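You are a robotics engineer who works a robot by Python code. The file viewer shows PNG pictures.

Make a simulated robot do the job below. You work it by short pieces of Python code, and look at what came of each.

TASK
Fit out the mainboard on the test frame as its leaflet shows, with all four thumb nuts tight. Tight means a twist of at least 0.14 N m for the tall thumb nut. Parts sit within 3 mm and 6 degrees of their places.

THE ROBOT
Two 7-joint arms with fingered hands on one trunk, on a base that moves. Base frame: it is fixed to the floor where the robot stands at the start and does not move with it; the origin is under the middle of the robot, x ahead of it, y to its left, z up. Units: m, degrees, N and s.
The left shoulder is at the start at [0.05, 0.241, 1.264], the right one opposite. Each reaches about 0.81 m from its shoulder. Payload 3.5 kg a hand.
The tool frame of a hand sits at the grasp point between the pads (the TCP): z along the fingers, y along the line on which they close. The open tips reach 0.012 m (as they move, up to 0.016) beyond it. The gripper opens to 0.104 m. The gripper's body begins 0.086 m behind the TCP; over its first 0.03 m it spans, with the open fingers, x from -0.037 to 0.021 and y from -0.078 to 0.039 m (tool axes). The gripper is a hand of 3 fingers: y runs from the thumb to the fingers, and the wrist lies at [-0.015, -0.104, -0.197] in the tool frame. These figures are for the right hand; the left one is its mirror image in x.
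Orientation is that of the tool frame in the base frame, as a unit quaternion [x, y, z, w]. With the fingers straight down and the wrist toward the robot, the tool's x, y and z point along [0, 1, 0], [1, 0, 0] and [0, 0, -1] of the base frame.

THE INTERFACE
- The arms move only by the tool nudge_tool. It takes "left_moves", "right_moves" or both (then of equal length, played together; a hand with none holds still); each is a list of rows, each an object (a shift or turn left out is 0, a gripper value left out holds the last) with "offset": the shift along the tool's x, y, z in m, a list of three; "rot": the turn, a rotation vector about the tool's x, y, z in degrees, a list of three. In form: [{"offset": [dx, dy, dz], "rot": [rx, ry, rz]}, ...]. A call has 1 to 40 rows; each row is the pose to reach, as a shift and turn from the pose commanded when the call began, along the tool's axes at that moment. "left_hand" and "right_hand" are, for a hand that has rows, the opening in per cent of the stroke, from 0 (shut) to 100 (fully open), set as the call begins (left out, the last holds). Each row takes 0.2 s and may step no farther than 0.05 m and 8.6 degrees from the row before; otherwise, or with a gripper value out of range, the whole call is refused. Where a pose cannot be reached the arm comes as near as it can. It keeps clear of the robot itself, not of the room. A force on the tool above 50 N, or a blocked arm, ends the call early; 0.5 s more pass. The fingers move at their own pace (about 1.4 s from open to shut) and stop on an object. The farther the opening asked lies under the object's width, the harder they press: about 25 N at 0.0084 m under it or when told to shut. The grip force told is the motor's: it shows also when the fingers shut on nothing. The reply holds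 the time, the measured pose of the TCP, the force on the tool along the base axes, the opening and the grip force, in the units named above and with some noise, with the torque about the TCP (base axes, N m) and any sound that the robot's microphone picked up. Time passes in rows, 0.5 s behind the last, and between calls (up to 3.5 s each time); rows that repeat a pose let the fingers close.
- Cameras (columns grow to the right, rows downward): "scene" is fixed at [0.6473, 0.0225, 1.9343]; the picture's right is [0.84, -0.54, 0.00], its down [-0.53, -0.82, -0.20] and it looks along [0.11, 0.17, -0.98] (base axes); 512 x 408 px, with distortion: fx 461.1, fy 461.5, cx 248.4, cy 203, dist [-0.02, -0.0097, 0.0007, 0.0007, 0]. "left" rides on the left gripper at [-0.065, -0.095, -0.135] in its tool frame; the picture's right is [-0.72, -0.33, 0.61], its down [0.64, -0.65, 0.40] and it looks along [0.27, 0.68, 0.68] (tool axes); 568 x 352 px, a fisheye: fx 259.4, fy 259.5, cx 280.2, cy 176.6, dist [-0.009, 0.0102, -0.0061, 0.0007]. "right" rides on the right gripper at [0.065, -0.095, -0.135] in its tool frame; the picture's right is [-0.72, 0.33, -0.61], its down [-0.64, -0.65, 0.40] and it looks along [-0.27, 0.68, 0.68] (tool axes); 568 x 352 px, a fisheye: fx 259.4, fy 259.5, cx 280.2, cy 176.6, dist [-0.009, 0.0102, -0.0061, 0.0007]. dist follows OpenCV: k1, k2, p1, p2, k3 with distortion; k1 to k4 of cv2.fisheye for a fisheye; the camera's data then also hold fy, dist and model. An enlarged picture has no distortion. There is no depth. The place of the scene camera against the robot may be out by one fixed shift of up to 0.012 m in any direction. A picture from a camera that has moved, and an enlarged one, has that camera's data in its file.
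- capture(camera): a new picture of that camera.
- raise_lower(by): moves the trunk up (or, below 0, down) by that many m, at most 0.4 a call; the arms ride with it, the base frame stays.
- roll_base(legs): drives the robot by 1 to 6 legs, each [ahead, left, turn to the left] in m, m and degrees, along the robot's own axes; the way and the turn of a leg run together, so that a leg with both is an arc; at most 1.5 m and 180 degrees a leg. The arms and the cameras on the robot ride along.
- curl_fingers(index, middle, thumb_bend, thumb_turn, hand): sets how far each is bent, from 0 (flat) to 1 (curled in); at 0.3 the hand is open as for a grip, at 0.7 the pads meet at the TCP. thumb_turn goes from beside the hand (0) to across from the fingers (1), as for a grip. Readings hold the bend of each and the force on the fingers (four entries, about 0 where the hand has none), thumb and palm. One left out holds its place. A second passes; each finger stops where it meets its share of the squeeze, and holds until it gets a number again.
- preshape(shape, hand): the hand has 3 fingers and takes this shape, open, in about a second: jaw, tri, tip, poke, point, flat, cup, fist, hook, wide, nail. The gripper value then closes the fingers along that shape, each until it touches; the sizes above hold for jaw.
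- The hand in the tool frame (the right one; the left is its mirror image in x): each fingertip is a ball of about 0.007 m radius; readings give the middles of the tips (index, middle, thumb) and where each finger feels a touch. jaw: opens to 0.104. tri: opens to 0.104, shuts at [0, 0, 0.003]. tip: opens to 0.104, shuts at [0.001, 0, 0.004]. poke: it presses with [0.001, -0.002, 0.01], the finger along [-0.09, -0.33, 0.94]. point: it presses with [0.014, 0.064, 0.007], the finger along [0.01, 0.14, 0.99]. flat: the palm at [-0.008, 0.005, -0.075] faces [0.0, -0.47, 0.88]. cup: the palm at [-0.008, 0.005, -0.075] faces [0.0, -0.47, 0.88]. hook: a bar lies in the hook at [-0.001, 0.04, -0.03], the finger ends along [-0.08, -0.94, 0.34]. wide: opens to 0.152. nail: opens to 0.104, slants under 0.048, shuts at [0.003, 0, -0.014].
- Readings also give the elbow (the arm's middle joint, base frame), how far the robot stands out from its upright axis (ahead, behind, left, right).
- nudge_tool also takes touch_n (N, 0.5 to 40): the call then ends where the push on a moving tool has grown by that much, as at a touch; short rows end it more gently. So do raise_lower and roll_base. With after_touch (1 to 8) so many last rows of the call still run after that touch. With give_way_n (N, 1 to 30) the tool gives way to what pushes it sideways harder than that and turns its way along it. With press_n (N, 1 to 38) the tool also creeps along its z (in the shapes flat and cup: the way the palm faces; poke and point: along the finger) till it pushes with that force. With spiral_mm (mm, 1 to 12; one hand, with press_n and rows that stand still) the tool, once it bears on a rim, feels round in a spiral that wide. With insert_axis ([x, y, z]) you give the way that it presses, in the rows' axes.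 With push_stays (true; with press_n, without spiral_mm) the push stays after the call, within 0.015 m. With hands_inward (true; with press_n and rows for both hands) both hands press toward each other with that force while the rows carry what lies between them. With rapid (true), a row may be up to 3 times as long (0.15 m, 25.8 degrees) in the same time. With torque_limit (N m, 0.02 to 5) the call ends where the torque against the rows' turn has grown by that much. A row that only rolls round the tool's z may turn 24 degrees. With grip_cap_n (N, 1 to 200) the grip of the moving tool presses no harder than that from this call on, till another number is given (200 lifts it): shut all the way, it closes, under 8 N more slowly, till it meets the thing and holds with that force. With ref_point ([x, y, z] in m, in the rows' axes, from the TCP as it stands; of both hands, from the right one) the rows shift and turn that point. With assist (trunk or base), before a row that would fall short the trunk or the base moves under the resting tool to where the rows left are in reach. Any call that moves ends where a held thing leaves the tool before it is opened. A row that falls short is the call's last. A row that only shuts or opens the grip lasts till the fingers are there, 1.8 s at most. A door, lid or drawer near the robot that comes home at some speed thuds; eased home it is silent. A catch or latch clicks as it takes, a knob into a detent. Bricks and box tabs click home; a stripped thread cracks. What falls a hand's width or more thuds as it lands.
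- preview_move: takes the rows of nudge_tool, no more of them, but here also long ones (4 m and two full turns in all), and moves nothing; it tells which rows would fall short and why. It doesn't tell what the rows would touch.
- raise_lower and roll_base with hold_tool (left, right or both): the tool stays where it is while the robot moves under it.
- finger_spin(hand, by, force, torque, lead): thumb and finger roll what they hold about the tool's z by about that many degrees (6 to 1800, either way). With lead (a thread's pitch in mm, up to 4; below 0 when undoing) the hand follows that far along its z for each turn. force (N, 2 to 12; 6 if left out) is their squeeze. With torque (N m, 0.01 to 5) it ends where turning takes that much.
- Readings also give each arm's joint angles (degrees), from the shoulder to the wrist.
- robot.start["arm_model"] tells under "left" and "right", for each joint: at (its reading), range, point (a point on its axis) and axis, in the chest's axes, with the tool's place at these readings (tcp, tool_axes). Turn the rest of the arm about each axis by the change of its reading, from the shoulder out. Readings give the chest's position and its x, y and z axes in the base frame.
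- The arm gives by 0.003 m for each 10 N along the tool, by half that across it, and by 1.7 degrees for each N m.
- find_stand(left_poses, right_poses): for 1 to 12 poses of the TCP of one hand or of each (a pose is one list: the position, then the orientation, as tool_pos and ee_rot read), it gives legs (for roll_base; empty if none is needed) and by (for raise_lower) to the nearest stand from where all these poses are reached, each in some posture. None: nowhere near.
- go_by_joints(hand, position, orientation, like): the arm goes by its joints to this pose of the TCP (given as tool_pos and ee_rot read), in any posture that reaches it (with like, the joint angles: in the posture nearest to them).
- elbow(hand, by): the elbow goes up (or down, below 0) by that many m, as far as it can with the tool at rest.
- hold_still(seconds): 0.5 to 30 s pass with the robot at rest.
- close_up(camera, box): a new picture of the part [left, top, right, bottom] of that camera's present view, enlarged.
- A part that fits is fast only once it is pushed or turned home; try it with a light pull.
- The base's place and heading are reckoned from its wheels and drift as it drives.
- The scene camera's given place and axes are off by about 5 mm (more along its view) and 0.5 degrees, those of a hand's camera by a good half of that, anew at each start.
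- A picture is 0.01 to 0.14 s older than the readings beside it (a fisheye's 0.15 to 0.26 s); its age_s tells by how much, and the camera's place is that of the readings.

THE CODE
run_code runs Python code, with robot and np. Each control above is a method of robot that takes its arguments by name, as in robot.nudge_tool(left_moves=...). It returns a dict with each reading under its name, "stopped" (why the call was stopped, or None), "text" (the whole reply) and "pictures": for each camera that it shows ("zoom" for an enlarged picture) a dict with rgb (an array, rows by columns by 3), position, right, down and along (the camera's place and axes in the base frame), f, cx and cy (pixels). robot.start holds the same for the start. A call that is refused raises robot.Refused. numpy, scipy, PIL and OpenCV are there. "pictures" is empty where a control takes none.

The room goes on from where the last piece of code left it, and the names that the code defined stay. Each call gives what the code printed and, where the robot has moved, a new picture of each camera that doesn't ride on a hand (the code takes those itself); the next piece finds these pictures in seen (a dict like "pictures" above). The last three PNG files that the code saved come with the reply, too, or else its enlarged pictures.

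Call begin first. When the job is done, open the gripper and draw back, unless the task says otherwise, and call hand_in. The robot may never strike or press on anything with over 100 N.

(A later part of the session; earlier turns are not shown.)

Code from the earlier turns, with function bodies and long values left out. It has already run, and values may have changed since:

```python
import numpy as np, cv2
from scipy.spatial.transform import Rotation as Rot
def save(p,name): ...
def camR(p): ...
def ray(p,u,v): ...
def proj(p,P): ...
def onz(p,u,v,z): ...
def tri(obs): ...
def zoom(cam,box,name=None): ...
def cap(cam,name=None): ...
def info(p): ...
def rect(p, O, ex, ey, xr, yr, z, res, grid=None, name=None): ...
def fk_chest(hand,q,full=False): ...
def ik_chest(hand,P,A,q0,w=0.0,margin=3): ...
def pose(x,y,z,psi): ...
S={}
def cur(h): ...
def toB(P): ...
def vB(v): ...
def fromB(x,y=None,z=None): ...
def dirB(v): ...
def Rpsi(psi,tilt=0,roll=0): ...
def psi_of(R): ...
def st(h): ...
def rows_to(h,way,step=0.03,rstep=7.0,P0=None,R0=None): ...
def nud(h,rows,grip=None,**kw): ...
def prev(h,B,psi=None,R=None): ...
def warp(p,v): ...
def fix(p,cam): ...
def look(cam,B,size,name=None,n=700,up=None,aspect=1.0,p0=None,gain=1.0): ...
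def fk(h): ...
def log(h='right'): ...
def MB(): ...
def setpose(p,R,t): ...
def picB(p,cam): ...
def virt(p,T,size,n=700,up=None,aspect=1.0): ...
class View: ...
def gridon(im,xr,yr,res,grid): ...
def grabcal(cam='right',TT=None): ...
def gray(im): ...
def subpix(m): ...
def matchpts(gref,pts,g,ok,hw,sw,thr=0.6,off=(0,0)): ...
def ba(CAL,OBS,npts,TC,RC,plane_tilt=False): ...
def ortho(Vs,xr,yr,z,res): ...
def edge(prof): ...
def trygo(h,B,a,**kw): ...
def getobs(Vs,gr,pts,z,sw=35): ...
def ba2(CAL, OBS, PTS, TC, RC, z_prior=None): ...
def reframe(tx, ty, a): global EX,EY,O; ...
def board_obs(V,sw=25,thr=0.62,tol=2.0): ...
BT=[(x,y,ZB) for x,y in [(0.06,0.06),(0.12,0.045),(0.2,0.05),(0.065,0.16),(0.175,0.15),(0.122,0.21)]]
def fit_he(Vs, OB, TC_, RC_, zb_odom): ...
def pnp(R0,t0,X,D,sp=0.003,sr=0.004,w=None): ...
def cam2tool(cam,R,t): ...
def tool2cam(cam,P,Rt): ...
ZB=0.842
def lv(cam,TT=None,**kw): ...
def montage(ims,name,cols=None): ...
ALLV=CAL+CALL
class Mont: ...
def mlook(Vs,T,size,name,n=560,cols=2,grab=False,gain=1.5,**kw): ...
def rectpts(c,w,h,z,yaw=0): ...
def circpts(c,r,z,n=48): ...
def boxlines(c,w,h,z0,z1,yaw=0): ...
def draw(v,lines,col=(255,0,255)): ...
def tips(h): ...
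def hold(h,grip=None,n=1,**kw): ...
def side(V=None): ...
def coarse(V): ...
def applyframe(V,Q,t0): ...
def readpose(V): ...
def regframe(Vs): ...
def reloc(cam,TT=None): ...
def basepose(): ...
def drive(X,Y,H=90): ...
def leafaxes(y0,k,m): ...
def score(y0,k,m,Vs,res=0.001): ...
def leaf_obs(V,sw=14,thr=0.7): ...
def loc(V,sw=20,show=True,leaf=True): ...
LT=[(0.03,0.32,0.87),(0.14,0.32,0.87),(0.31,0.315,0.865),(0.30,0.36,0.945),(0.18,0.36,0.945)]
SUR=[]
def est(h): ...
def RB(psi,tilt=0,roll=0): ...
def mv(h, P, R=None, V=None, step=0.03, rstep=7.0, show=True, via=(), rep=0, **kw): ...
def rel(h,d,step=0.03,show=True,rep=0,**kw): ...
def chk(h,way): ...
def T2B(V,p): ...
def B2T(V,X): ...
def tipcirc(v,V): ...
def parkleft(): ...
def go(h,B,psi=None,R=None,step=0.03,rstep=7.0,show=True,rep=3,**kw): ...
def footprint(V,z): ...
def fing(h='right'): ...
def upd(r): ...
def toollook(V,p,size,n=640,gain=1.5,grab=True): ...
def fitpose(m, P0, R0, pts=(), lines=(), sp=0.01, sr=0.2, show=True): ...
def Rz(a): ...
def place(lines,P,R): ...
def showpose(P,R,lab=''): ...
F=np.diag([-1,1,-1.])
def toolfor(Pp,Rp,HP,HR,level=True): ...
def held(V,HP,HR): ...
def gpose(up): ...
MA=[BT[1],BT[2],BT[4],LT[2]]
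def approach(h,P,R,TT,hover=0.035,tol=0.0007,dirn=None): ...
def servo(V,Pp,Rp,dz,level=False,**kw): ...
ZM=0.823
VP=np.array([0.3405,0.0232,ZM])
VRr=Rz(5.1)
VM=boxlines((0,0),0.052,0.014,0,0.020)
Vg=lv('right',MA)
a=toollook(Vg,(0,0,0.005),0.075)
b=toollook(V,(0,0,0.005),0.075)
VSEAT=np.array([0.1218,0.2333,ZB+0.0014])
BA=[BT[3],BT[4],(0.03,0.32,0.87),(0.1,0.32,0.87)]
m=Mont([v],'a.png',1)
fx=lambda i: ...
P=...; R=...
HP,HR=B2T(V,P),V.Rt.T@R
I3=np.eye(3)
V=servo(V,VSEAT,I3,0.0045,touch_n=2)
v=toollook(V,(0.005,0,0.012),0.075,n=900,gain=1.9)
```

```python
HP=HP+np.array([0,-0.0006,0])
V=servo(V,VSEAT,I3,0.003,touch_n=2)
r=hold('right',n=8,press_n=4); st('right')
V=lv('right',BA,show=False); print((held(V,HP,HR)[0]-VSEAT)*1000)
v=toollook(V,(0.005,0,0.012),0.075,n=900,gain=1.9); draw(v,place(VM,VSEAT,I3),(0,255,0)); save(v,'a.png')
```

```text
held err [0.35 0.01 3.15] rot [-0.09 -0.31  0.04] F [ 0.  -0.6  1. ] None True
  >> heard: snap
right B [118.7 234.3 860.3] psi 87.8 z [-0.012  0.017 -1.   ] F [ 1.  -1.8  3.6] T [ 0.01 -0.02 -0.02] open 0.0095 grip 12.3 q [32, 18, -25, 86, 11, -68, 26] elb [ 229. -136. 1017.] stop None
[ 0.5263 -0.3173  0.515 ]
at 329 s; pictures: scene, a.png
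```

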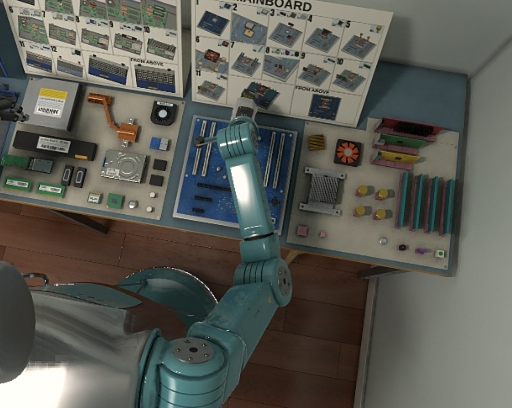

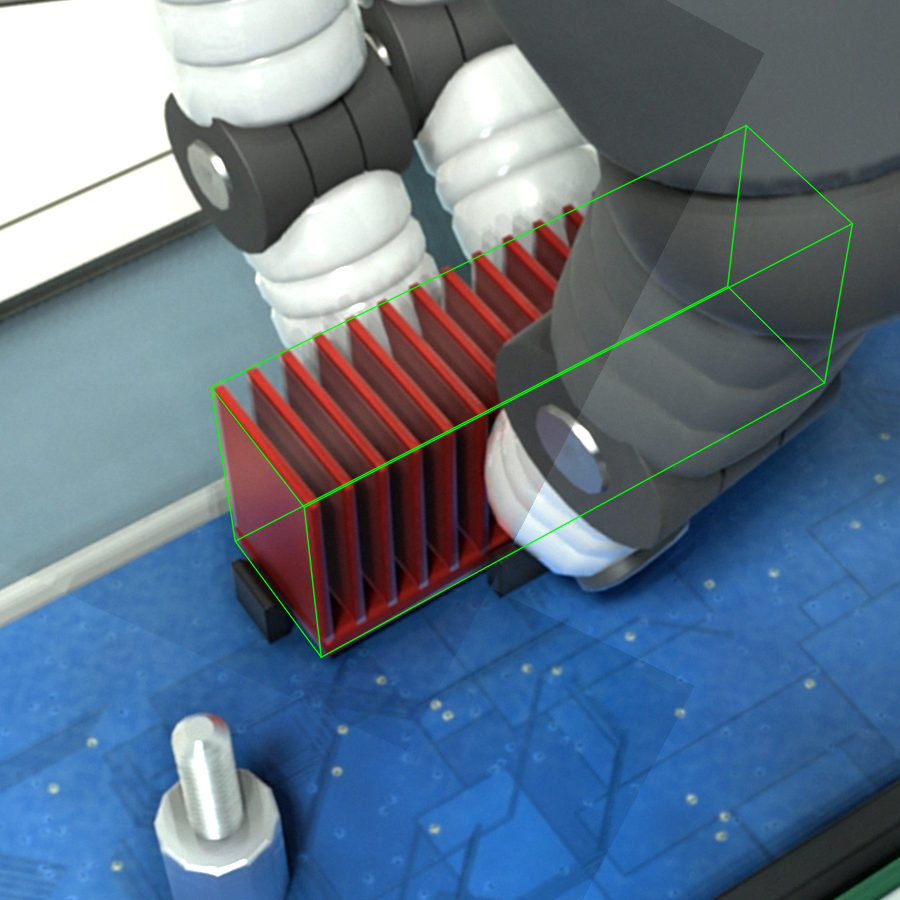

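```python
hold('right',n=4,press_n=8); st('right')
hold('right',26,n=2); rel('right',(0,0,0.05),step=0.012,rep=1)
go('right',(0.14,0.15,0.95),90)
V=lv('right',BA+[BT[5]]); v=V.look(VSEAT+[0,0,0.01],0.08,gain=1.7,n=700); draw(v,place(VM,VSEAT,I3),(0,255,0)); save(v,'a.png')
go('right',(0.06,0.12,0.96),90)
drive(0.075,-0.345); upd(robot.hold_still(seconds=0.6))
V=reloc('right',[BT[0],BT[1],BT[2],BT[3],BT[4],LT[1]]); STV=[V]
print(chk('right',[((0.305,0.235,0.9),(104,)),((0.305,0.235,0.837),(104,)),((0.305,0.235,0.9),(104,)),((0.186,0.064,0.9),(180,)),((0.186,0.064,0.857),(180,))]))
```

```text
right B [118.8 234.4 859.9] psi 87.9 z [-0.013  0.023 -1.   ] F [ 0.2 -1.3  7. ] T [-0.04 -0.01  0.01] open 0.0096 grip 12.1 q [32, 18, -25, 86, 11, -68, 26] elb [ 228. -135. 1017.] stop None
right B [118.9 232.7 906.6] psi 87.8 z [-0.013  0.019 -1.   ] F [ 0.5 -0.4 -1. ] T [ 0.01 -0.    0.02] open 0.0269 grip 0.1 q [34, 19, -24, 92, 13, -77, 26] elb [ 231. -125. 1026.] stop None
right B [138.9 152.3 948.8] psi 89.8 z [ 0.001  0.003 -1.   ] F [ 0.6 -0.4 -0.4] T [ 0.06 -0.02 -0.01] open 0.0269 grip 0.0 q [25, 27, -19, 116, 18, -90, 28] elb [ 270. -172. 1018.] stop None
loc right [226, 122] rms 0.18 sd [0.14 0.1  0.12] tcp [138.75 152.14 948.99] vs read [-0.3 -0.1 -0.4] rot [ 0.13 -0.05 -0.02]
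right B [ 59.6 118.7 958.8] psi 89.8 z [ 0.003 -0.003 -1.   ] F [0.5 0.7 0.4] T [-0.01 -0.01 -0.02] open 0.0269 grip 0.1 q [26, 19, -28, 122, 8, -100, 34] elb [ 229. -160. 1003.] stop None
base (array([ 0.0833, -0.3433]), np.float64(90.4412319765031)) None
coarse 0.85 0.0 -2 -1
loc right [426, 86] rms 0.13 sd [0.12 0.07 0.07] tcp [236.49 119.23 959.29] vs read [-0.8 -0.9  0. ] rot [ 0.04 -0.03 -0.04]
frame moved [0.9 0.7] 0.04 resid [[-0.0, -0.0, 0.0]]
True
at 339 s; pictures: scene, a.png
```

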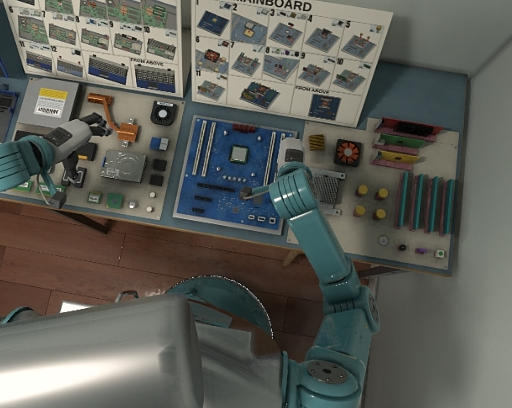

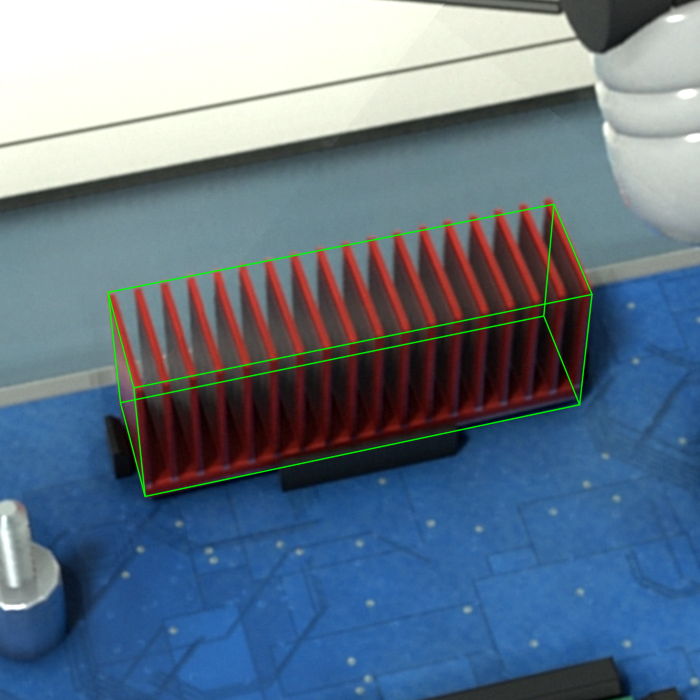

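```python
GP=np.array([0.3057,0.2355,ZM]); GR_=Rz(14.0); GM=boxlines((0,0),0.036,0.036,0,0.014)
hold('right',46,grip_cap_n=12)
go('right',(0.305,0.225,0.91),104)
Pg=GP+GR_@np.array([-0.001,0.0005,0]); Pg[2]=ZM+0.0103+0.0035
MA=[BT[4],BT[5],(0.22,0.2,ZB),(0.16,0.32,0.87),LT[2]]
V=approach('right',Pg,RB(104),MA); fing()
hold('right',0,n=4,grip_cap_n=10); st('right'); fing()
Vg=lv('right',MA); HP,HR=B2T(Vg,GP),Vg.Rt.T@GR_; showpose(HP,F@HR)
rel('right',(0,0,0.05),step=0.01,rep=1); fing()
V=est('right'); b=toollook(V,(0,0,0.005),0.075,n=1000); draw(b,place(GM,*held(V,HP,HR)))
m=Mont([b],'a.png',1)
```

```text
right B [303.4 224.2 910.4] psi 103.8 z [-0.001 -0.003 -1.   ] F [-0.8  0.3 -0.4] T [-0.   -0.03 -0.01] open 0.0465 grip 0.0 q [34, 25, -23, 92, 28, -74, 10] elb [ 438. -128. 1033.] stop None
err [ 1.9 -0.9  0.1] True None
err [-1.8 -0.1 -0.3] True None
err [ 1.2 -0.4  0.1] True None
right B [304.3 234.2 836.9] psi 104.0 z [-0.001  0.002 -1.   ] F [-0.4  0.7 -0.4] T [-0.01  0.    0.  ] open 0.0465 grip 0.0 q [33, 22, -24, 79, 26, -60, 5] elb [ 421. -133. 1023.] stop None
jaw open 0.0465 grip 0.0 ff [0.0, 0.0, 0.0, 0.0, 0.0, 0.0] tips [[6.3, 30.9, 4.0], [-10.9, 31.0, 4.1], [0.0, -32.3, 3.1]] touch None
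right B [304.2 234.2 836.9] psi 104.0 z [-0.001  0.002 -1.   ] F [ 1.   0.2 -0.1] T [-0.01  0.04  0.  ] open 0.0311 grip 10.0 q [33, 22, -24, 79, 26, -60, 5] elb [ 421. -133. 1023.] stop None
jaw open 0.0311 grip 10.0 ff [6.0, 2.7, 0.1, 0.0, 8.8, 0.0] tips [[6.3, 22.3, 3.9], [-11.5, 24.2, 4.0], [-0.5, -22.7, 2.4]] touch [[0.0065, 0.0181, 0.004], [-0.0105, 0.018, 0.0031], [-0.0003, -0.0185, 0.0031]]
loc right [129, 220] rms 0.39 sd [0.06 0.05 0.07] tcp [305.49 235.75 836.93] vs read [ 0.8  1.6 -0.6] rot [-0.04 -0.09  0.03]
 [-0.13 -0.34 13.93] rxyz [-0.2   0.07 -0.17]
right B [305.  235.1 885.6] psi 104.1 z [-0.002 -0.005 -1.   ] F [-0.2  0.2 -0.1] T [-0.04  0.   -0.01] open 0.0311 grip 9.9 q [35, 23, -24, 86, 28, -69, 7] elb [ 431. -124. 1034.] stop None
jaw open 0.0311 grip 9.9 ff [6.0, 2.8, 0.1, 0.1, 8.8, 0.0] tips [[6.3, 22.3, 3.9], [-11.5, 24.2, 4.0], [-0.5, -22.7, 2.4]] touch [[0.006, 0.0176, 0.0034], [-0.0107, 0.018, 0.0045], [0.001, -0.0181, 0.0031]]
at 350 s; pictures: scene, a.png
```

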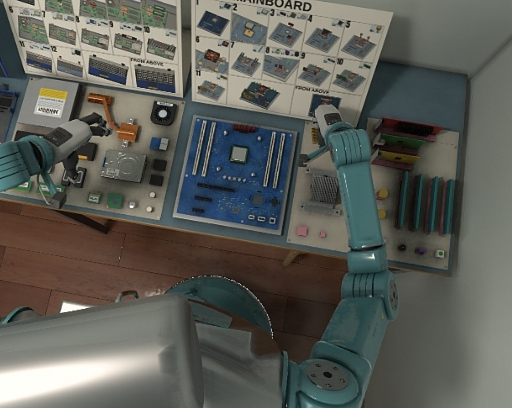

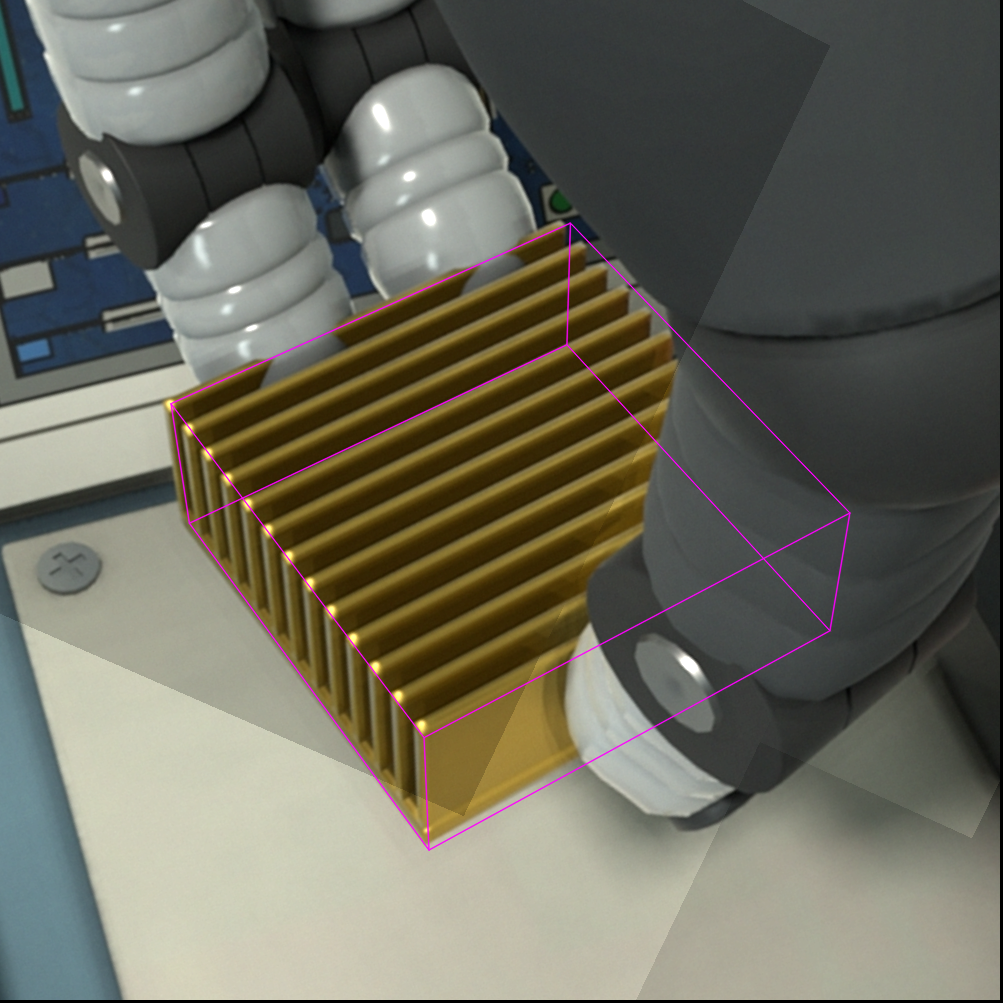

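```python
src=r'''
def damp(P0,P,g=0.6,lim=0.003):
    d=P-P0; d=np.where(np.abs(d)<lim,d*g,d); return P0+d
def approach(h,P,R,TT,hover=0.035,tol=0.0009,dirn=None):
    P=np.array(P,float); up=np.array([0,0,1.]) if dirn is None else dirn
    mv(h,P+up*hover,R,step=0.02,rep=3,show=False)
    V=lv(h,TT,show=False); STV.append(V) if V.loc else None
    mv(h,damp(V.P,P+up*min(0.012,hover/2),0.8),R,V,step=0.006,rep=2,touch_n=3,show=False)
    if S['stopped']: st(h); return lv(h,TT)
    V=lv(h,TT,show=False)
    mv(h,damp(V.P,P),R,V,step=0.004,rep=2,touch_n=3,show=False)
    for i in range(3):
        V=lv(h,TT,show=False); e=V.P-P; print('err',(e*1000).round(1),V.loc,S['stopped'])
        if S['stopped'] or np.abs(e).max()<tol or i==2: break
        mv(h,damp(V.P,P),R,V,step=0.003,rep=2,touch_n=3,show=False)
    st(h); return V
def herr(V,Pp,Rp):
    P,R=held(V,HP,HR); e=P-Pp
    print('held err',(e*1000).round(2),'rot',np.degrees(Rot.from_matrix(R@Rp.T).as_rotvec()).round(2),'F',vB(S[V.cam+'_ft_force']).round(1),S['stopped'],V.loc); return e
def servo(V,Pp,Rp,dz,level=False,g=0.6,**kw):
    Pt,Rt=toolfor(np.array(Pp)+[0,0,dz],Rp,HP,HR,level)
    kw.setdefault('step',0.003)
    mv(V.cam,damp(V.P,Pt,g),Rt,V,rep=2,show=False,**kw)
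    V=lv(V.cam,BA,show=False); herr(V,Pp,Rp); return V
def settle(V,Pp,Rp,dz,tol=0.0005,n=4,**kw):
    for i in range(n):
        e=held(V,HP,HR)[0]-Pp
        if np.abs(e[:2]).max()<tol and abs(e[2]-dz)<0.0012: break
        V=servo(V,Pp,Rp,dz,touch_n=2,**kw)
        if S['stopped']: break
    return V
'''
open('lib15.py','w').write(src); exec(src)
g=0.0176
P,R=fitpose(m,*held(V,HP,HR),sp=(0.0007,0.003,0.0004),sr=(0.03,0.02,0.2),
 pts=[((-g,g,0.0137),(169,404)),((-g,-g,0.0137),(422,726)),((g,g,0.0137),(562,225)),((-0.018,-0.018,0),(425,843))])
HP,HR=B2T(V,P),V.Rt.T@R; showpose(HP,F@HR,'in hand')
GSEAT=np.array([0.1862,0.0641,ZB+0.001]); R90=Rz(90)
go('right',(0.28,0.15,0.91),125,step=0.02,rep=0,show=False)
go('right',(0.186,0.064,0.90),180,step=0.02)
BA=[BT[0],BT[1],BT[2],(0.13,0.0,ZB),(0.22,0.035,ZB)]
V=lv('right',BA)
V=servo(V,GSEAT,R90,0.008,step=0.008,touch_n=2)
V=settle(V,GSEAT,R90,0.0055)
v=toollook(V,(0.0,0,0.012),0.085,n=900,gain=1.5); draw(v,place(GM,*held(V,HP,HR))); draw(v,place(GM[:1],GSEAT,R90),(0,255,0)); save(v,'a.png')
```

```text
res px [ 2.4 -0.4 -0.6 -0.  -1.7 -0.1 -0.   0.7] sd mm [0.16 0.27 0.32] deg [0.37 0.35 0.17]
in hand [ 0.05  0.17 13.68] rxyz [-0.44  0.06  0.27]
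right B [182.8  66.6 899.6] psi -180.0 z [-0.005  0.004 -1.   ] F [ 0.1 -0.4  0. ] T [-0.02 -0.03 -0.01] open 0.032 grip 10.1 q [34, 30, -38, 103, 69, -80, -46] elb [ 456. -137. 1038.] stop None
loc right [125, 0] rms 0.35 sd [0.12 0.34 0.26] tcp [183.18  65.97 898.75] vs read [ 0.8  0.  -0.7] rot [-0.23  0.14  0.07]
held err [ 1.72 -0.63  7.59] rot [0.1  0.01 0.17] F [-0.2 -0.3 -0.1] None True
held err [0.16 0.52 5.63] rot [-0.37  0.12  0.16] F [-0.2  1.1 -0.7] None True
held err [0.93 0.22 5.38] rot [ 0.2   0.13 -0.35] F [-0.   0.8  0.1] None True
held err [-0.4  -0.01  5.19] rot [-0.25 -0.45  0.14] F [ 0.7  0.5 -0.2] None True
at 359 s; pictures: scene, a.png
```

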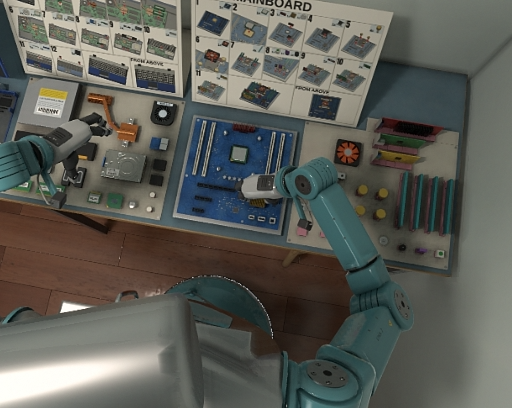

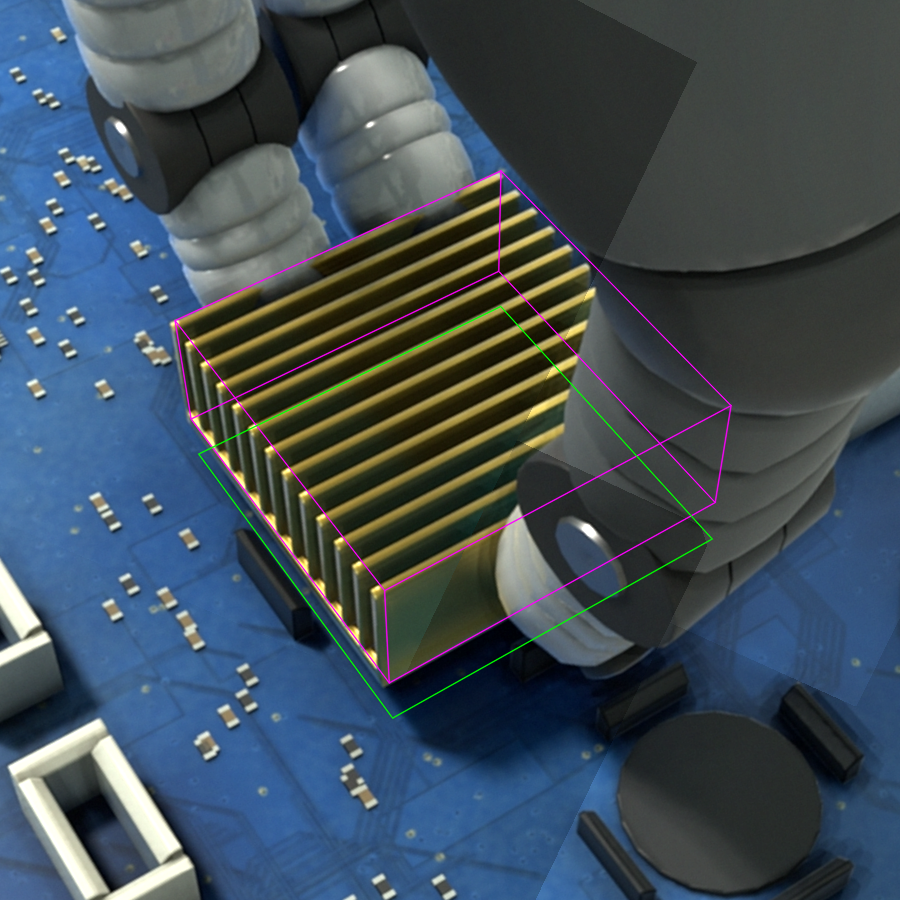

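```python
hold('right',n=10,press_n=4); st('right'); fing()
V=lv('right',BA,show=False); herr(V,GSEAT,R90)
v=toollook(V,(0.0,0,0.012),0.085,n=900,gain=1.5); draw(v,place(GM,GSEAT,R90),(0,255,0)); save(v,'a.png')
```

```text
>> heard: snap
right B [186.5  64.6 857.5] psi 179.9 z [ 0.001  0.006 -1.   ] F [ 0.2 -0.6  4. ] T [0.01 0.03 0.01] open 0.0323 grip 9.9 q [31, 29, -40, 98, 67, -76, -52] elb [ 452. -148. 1031.] stop None
jaw open 0.0323 grip 9.9 ff [6.3, 3.1, 0.0, 0.1, 9.9, 0.0] tips [[6.3, 22.3, 3.9], [-10.6, 23.3, 2.9], [1.3, -23.1, 3.4]] touch [[0.006, 0.0183, 0.0043], [-0.011, 0.0176, 0.0033], [0.0003, -0.0186, 0.0032]]
held err [-0.31  0.56 -0.37] rot [ 0.02 -0.31  0.13] F [ 0.2 -0.6  4. ] None True
at 361 s; pictures: scene, a.png
```

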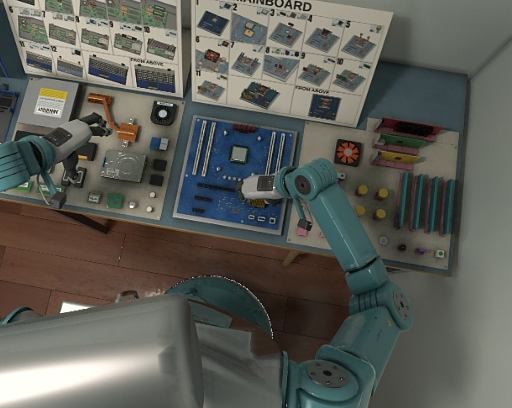

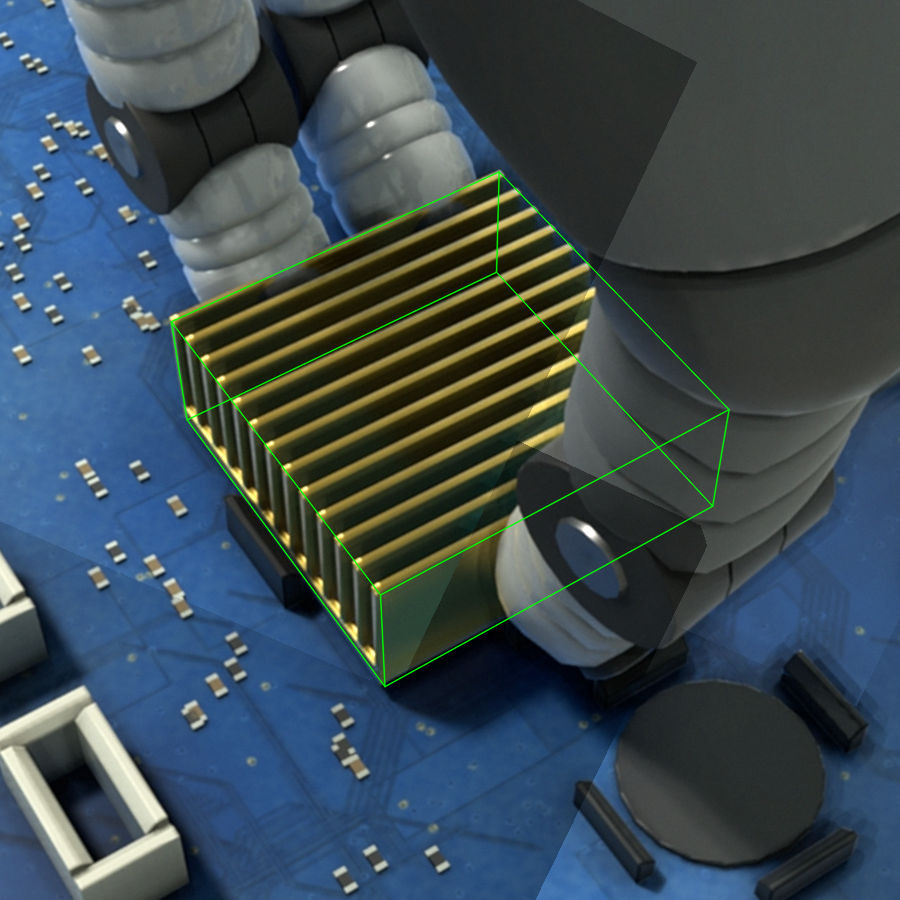

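```python
hold('right',39,n=2); fing(); rel('right',(0,0,0.05),step=0.012,rep=1)
go('right',(0.26,0.08,0.93),120,rep=0,show=False)
go('right',(0.30,0.10,0.93),95)
V=lv('right',[BT[1],BT[2],BT[4],LT[1]]); STV.append(V); v=V.look(GSEAT+[0,0,0.007],0.08,gain=1.5,n=600); draw(v,place(GM,GSEAT,R90),(0,255,0)); save(v,'a.png')
regframe(STV)
go('right',(0.50,0.07,0.94),90)
upd(robot.preshape(shape='nail',hand='right')); hold('right',29,grip_cap_n=5); fing()
MA=[BT[2],BT[4],LT[2],LT[3]]
V1=lv('right',MA); c=(0.498,0.02,0.826); V1.tile(c,0.06)
for T in [(0.42,0.10,0.85),(0.47,0.1,0.85),(0.55,0.01,0.835)]: V1.tile(T,0.09)
VB1=V1
m=mlook([V1,SUR[2],SUR[1],ALLV[11]],c,0.04,'b.png',n=450,up=np.array([0,1.,0]))
```

```text
jaw open 0.0391 grip 0.1 ff [0.0, 0.0, 0.0, 0.0, 0.0, 0.1] tips [[6.6, 28.3, 4.5], [-11.3, 27.4, 4.0], [0.1, -28.3, 2.6]] touch None
right B [186.2  63.8 904.9] psi 179.9 z [ 0.005  0.006 -1.   ] F [ 0.1 -0.1  0.8] T [-0.01  0.01  0.01] open 0.0392 grip 0.1 q [34, 31, -38, 104, 69, -81, -46] elb [ 458. -137. 1040.] stop None
right B [301.   99.2 931.3] psi 94.9 z [-0.    -0.004 -1.   ] F [-0.4  0.4 -0.2] T [-0.   -0.03 -0.02] open 0.0393 grip 0.1 q [16, 31, -20, 126, 19, -88, 29] elb [ 469. -212. 1012.] stop None
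loc right [383, 233] rms 0.35 sd [0.07 0.05 0.08] tcp [301.15  98.82 931.44] vs read [-0.1  0.5 -0.1] rot [ 0.05  0.03 -0.12]
frame moved [ 0.1 -0.4] 0.03 resid [[0.1, -0.3, 0.0], [-0.1, 0.1, 0.0], [0.0, 0.2, -0.1]]
right B [498.4  73.4 939.7] psi 89.9 z [ 0.002  0.001 -1.   ] F [0.7 0.3 0.3] T [ 0.01 -0.    0.01] open 0.0393 grip 0.1 q [-8, 50, 14, 119, 45, -71, 15] elb [ 559. -301. 1073.] stop None
nail open 0.0304 grip 0.1 ff [0.0, 0.0, 0.0, 0.1, 0.1, 0.1] tips [[2.3, 22.6, -14.2], [-9.1, -3.7, -48.6], [1.4, -23.1, -15.1]] touch None
loc right [126, 296] rms 0.18 sd [0.13 0.13 0.14] tcp [498.23  72.9  939.24] vs read [ 0.5  0.1 -0.8] rot [-0.02 -0.1  -0.03]
at 373 s; pictures: scene, a.png, b.png
```

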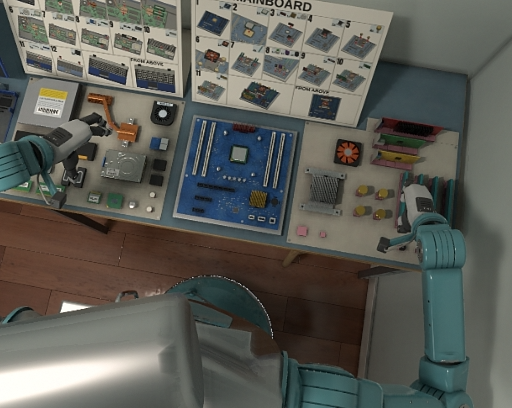

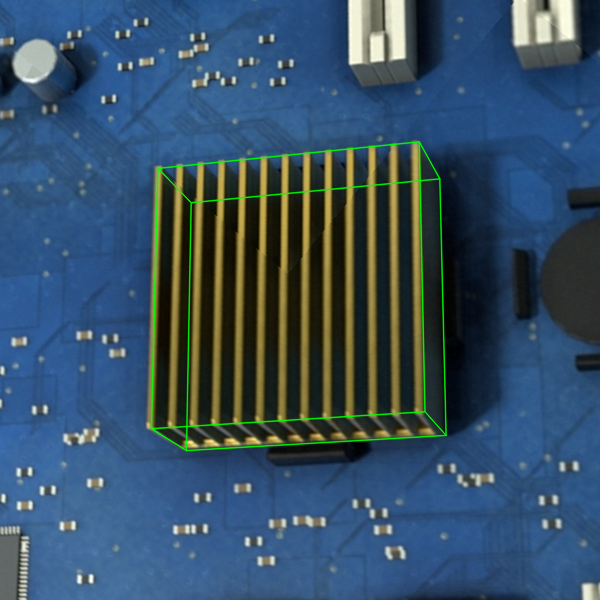

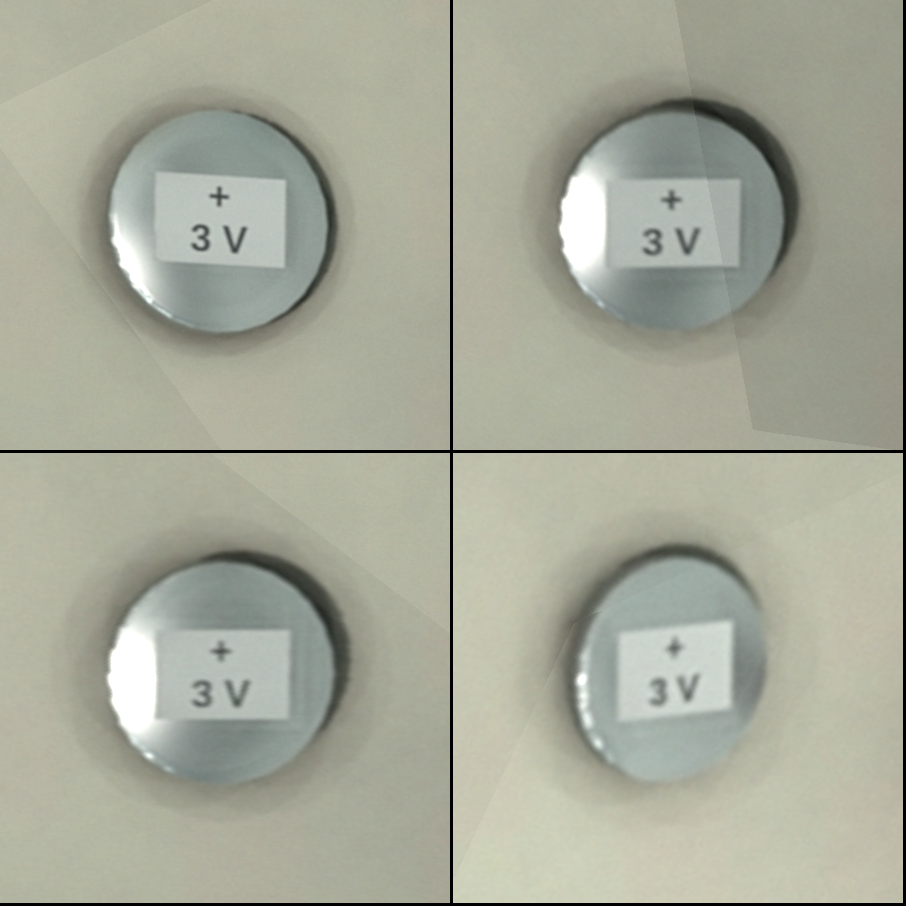

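```python
cs=[m.tri(*q) for q in ([(156,172),(608,179),(158,631),(619,632)],[(286,181),(741,180),(290,631),(732,621)],[(285,268),(738,266),(289,719),(731,707)],[(155,260),(607,266),(157,719),(618,721)])]
c=np.mean(cs,0); e=cs[1]+cs[2]-cs[0]-cs[3]; print(c,np.degrees(np.arctan2(e[1],e[0])))
BP=np.array([c[0],c[1],ZM]); BYAW=np.degrees(np.arctan2(e[1],e[0]))
BM=[circpts((0,0),0.01,0),circpts((0,0),0.01,0.0032),rectpts((0,0),0.012,0.008,0.0032)]
Rg=RB(85); Pg=BP-Rg@np.array([0.002,-0.0004,-0.0058])
MA=[BT[2],(0.22,0.15,ZB),LT[2],LT[3]]
V=approach('right',Pg+[0,0,0.004],Rg,MA,hover=0.045); fing()
v=toollook(V,(0.002,0,-0.006),0.10,n=800); draw(v,place(BM,BP,Rz(BYAW))); save(v,'a.png'); print(B2T(V,BP)*1000)
```

```text
[491.91  24.45 825.87] h -16.1 [0.1 0.2 0.3 0.3]
 [503.73  24.19 826.13] h -15.9 [0.1 0.3 0.1 0.3]
 [503.58  16.3  826.18] h -15.8 [0.1 0.3 0.2 0.4]
 [491.79  16.51 825.92] h -16.1 [0.1 0.2 0.2 0.2]
[0.4978 0.0204 0.826 ] -1.1353801300706687
err [-0.6 -2.  -0. ] False None
err [ 1.3 -0.6  0.6] False None
err [-0.3 -0.1 -0.5] False None
right B [499.4  20.4 820.9] psi 85.2 z [ 0.    -0.006 -1.   ] F [-0.5  0.5 -0.2] T [0.   0.01 0.  ] open 0.0303 grip 0.0 q [-20, 37, 13, 113, 32, -54, 12] elb [ 509. -359. 1038.] stop None
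nail open 0.0303 grip 0.0 ff [0.0, 0.1, 0.0, 0.0, 0.0, 0.0] tips [[1.7, 21.6, -13.4], [-9.5, -4.0, -47.2], [1.4, -23.1, -15.1]] touch None
[ 1.7234 -0.2854 -2.3252]
at 380 s; pictures: scene, a.png
```

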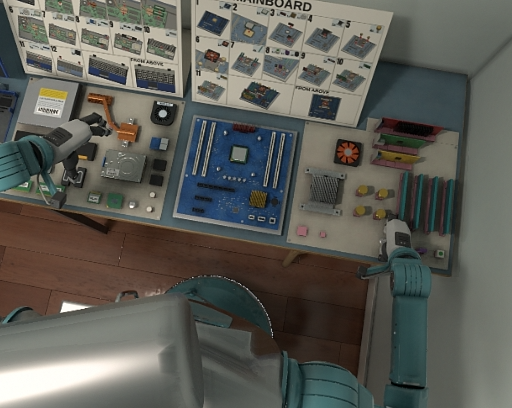

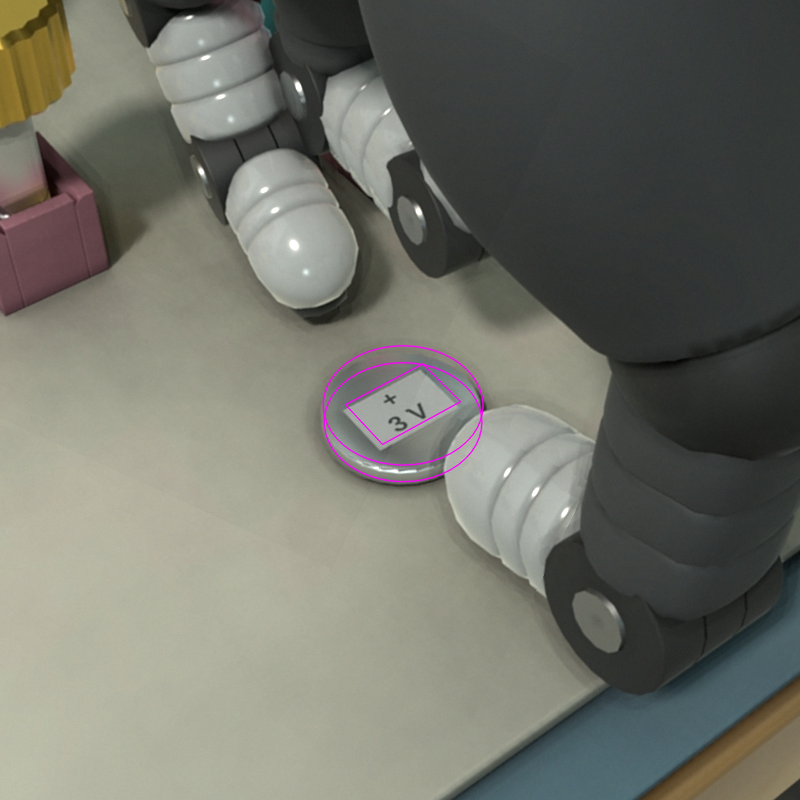

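```python
hold('right',n=7,press_n=3); st('right'); fing()
hold('right',0,n=8,press_n=3,grip_cap_n=6); st('right'); fing()
V1=est('right'); a=toollook(V1,(0.002,0,-0.007),0.05)
rel('right',(0,0,0.010),step=0.004,rep=1); fing()
V=est('right'); b=toollook(V,(0.002,0,-0.007),0.05)
m=Mont([a,b],'a.png')
```

```text
right B [499.2  22.8 816.7] psi 85.2 z [ 0.001 -0.002 -1.   ] F [-0.3  0.2  2.3] T [0.02 0.02 0.02] open 0.0307 grip 0.0 q [-20, 37, 12, 112, 32, -54, 12] elb [ 509. -364. 1037.] stop None
nail open 0.0307 grip 0.0 ff [2.5, 0.0, 0.0, 0.0, 0.0, 0.0] tips [[2.8, 22.6, -13.7], [-9.5, -4.0, -47.2], [1.4, -23.1, -15.1]] touch [[0.0061, 0.0174, -0.0073], None, None]
right B [499.9  21.  817.5] psi 85.2 z [ 0.001 -0.004 -1.   ] F [-0.  -0.1  3.7] T [ 0.    0.03 -0.01] open 0.0138 grip 5.4 q [-20, 37, 12, 112, 32, -54, 12] elb [ 509. -364. 1037.] stop None
nail open 0.0138 grip 5.4 ff [5.8, 0.1, 0.0, 0.1, 6.6, 0.1] tips [[2.7, 14.5, -12.4], [-8.6, -4.1, -54.1], [2.4, -15.7, -15.6]] touch [[0.0033, 0.009, -0.0093], None, [0.0025, -0.0102, -0.0084]]
right B [498.9  21.  827.8] psi 85.2 z [ 0.001 -0.004 -1.   ] F [-0.5 -0.5 -0.2] T [ 0.    0.   -0.01] open 0.0129 grip 6.1 q [-20, 38, 13, 114, 32, -56, 12] elb [ 512. -363. 1041.] stop None
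nail open 0.0129 grip 6.1 ff [5.8, 0.1, 0.0, 0.0, 5.5, 0.0] tips [[3.8, 13.4, -12.9], [-8.9, -2.7, -58.1], [2.9, -15.7, -15.0]] touch [[0.0025, 0.0088, -0.007], None, [0.0019, -0.0107, -0.0081]]
at 384 s; pictures: scene, a.png
```

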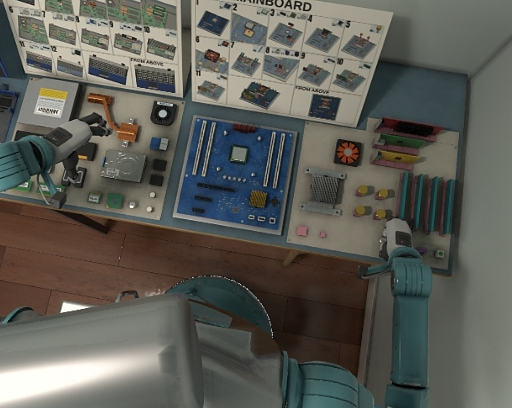

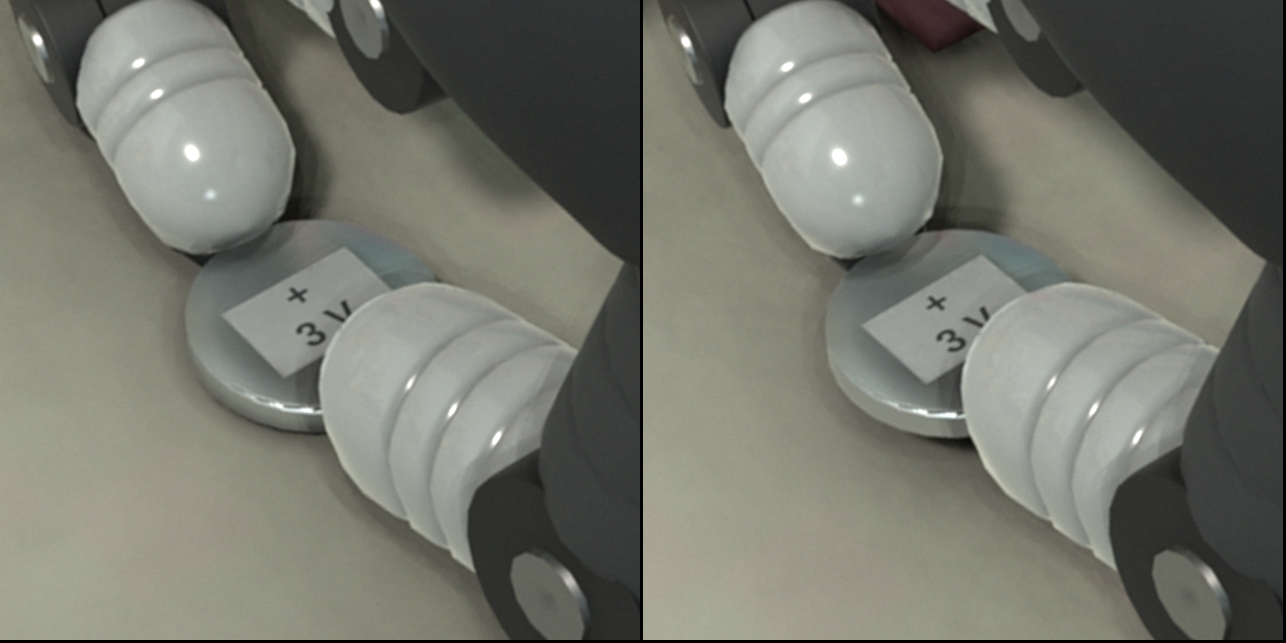

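```python
lx,ly,lz=0.00593,0.004,0.0031
P,R=fitpose(m,T2B(V,(0.002,-0.0008,-0.0055)),V.Rt@F@Rz(4),sp=(0.002,0.002,0.0004),sr=(0.05,0.05,0.2),
 pts=[((-lx,ly,lz),(862,326)),((lx,ly,lz),(981,254)),((-lx,-ly,lz),(926,383))])
HP,HR=B2T(V,P),V.Rt.T@R; showpose(HP,F@HR,'in hand'); VH0=V
BSEAT=np.array([0.2260,0.0660,ZB+0.0009])
Pt,Rt=toolfor(BSEAT,I3,HP,HR); print(Pt,psi_of(MB().T@Rt))
mv('right',Pt+[0,0,0.014],Rt,V,via=[((0.499,0.010,0.845),V.Rt),((0.29,0.010,0.846),Rt),((0.275,0.02,0.857),Rt),(Pt+[0,0,0.02],Rt)],step=0.012,rep=2); fing()
BA=[BT[1],BT[4],(0.2,0.035,ZB),(0.13,0.0,ZB),LT[1]]
V=lv('right',BA); herr(V,BSEAT,I3)
b=toollook(V,(0.002,0,-0.003),0.06,n=900); draw(b,place(BM,*held(V,HP,HR))); m=Mont([b],'a.png',1)
```

```text
res px [-0.  -0.7 -0.2  0.1  0.2  0.5] sd mm [0.24 0.31 0.39] deg [1.44 1.17 0.67]
in hand [ 3.1  -0.78 -5.47] rxyz [-2.5  -0.85  6.83]
[0.2292 0.0664 0.8374] 83.16671857785947
right B [228.6  66.2 851. ] psi 83.0 z [-0.006  0.    -1.   ] F [-0.6 -0.4  0. ] T [ 0.01 -0.02 -0.04] open 0.0137 grip 2.9 q [5, 14, -29, 120, -10, -84, 38] elb [ 380. -262.  967.] stop None
nail open 0.0137 grip 2.9 ff [4.0, 0.0, 0.0, 0.0, 4.0, 0.0] tips [[3.3, 12.7, -14.3], [-9.1, -3.9, -56.0], [3.1, -16.4, -13.1]] touch [[0.003, 0.0096, -0.0081], None, [0.0019, -0.0113, -0.0078]]
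loc right [323, 68] rms 0.40 sd [0.07 0.03 0.05] tcp [228.63  66.11 850.43] vs read [ 0.3  0.2 -0.5] rot [-0.05  0.05  0.04]
held err [-0.51 -0.29 13.02] rot [-2.52 -0.5   0.  ] F [-0.6 -0.4  0. ] None True
at 391 s; pictures: scene, a.png
```

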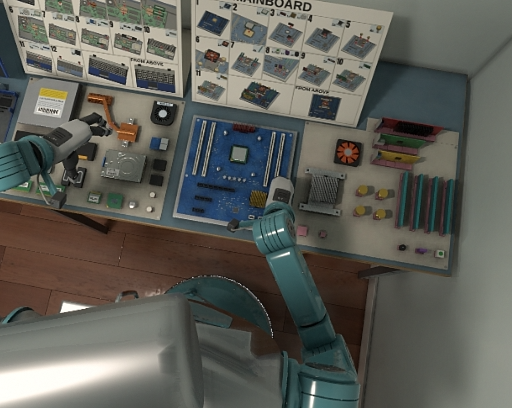

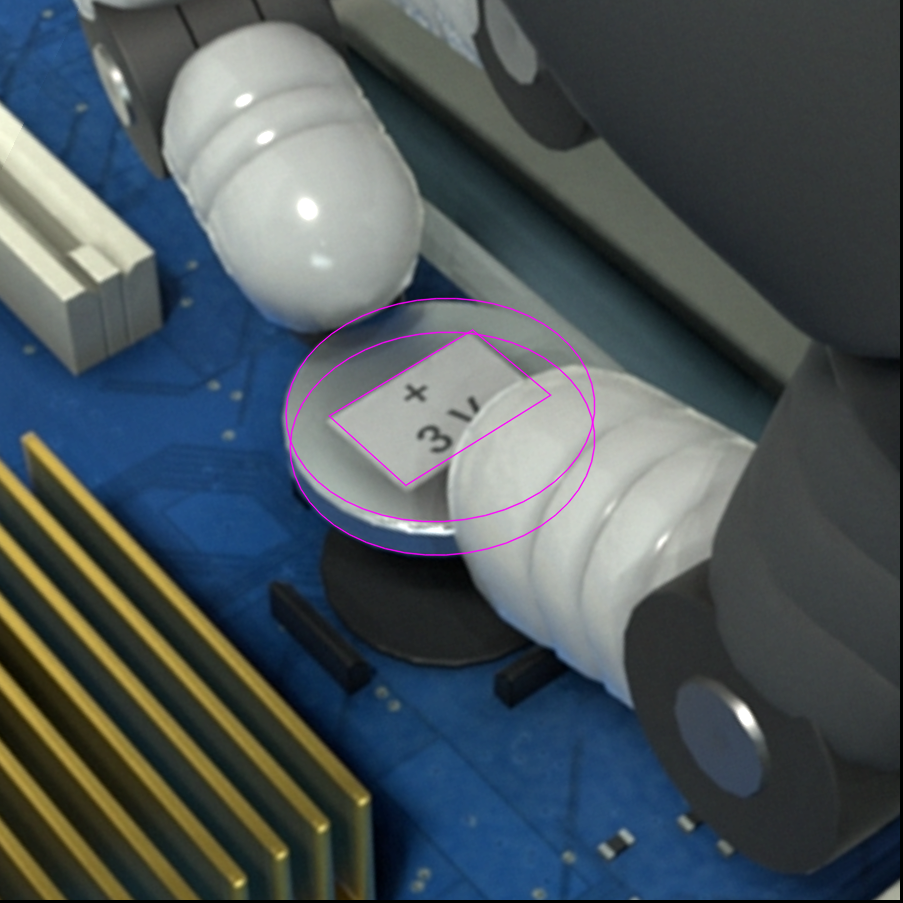

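```python
HP=HP+np.array([0.0001,-0.0002,0])
V=servo(V,BSEAT,I3,0.005,level=True,step=0.004,touch_n=2)
V=settle(V,BSEAT,I3,0.004,level=True,n=3)
hold('right',n=5,press_n=1.5); fing()
V=lv('right',BA,show=False); e=herr(V,BSEAT,I3)
b=toollook(V,(0.002,0,-0.003),0.06,n=900); draw(b,place(BM,*held(V,HP,HR))); draw(b,place(BM[:1],BSEAT,I3),(0,255,0)); m=Mont([b],'a.png',1)
```

```text
held err [ 1.17 -0.6   5.48] rot [-2.35 -1.03  0.03] F [ 1.3  0.5 -0.2] None True
held err [1.08 0.32 3.81] rot [-2.42 -1.03  0.01] F [ 0.3 -0.2  0.2] None True
held err [-0.77 -0.02  4.  ] rot [-2.93 -0.59  0.04] F [ 0.1 -0.1 -0.8] None True
held err [-0.54 -0.01  2.92] rot [-2.19 -1.16  0.03] F [-0.4  0.   0.1] None True
nail open 0.0138 grip 3.3 ff [4.4, 0.0, 0.1, 0.0, 4.3, 0.0] tips [[3.3, 12.7, -14.3], [-9.1, -3.9, -56.0], [3.0, -16.0, -14.2]] touch [[0.0021, 0.0093, -0.0085], None, [0.0014, -0.0115, -0.007]]
held err [-0.41  0.29  1.32] rot [-2.35 -0.97  0.02] F [ 0.1 -0.   0.5] None True
at 395 s; pictures: scene, a.png
```

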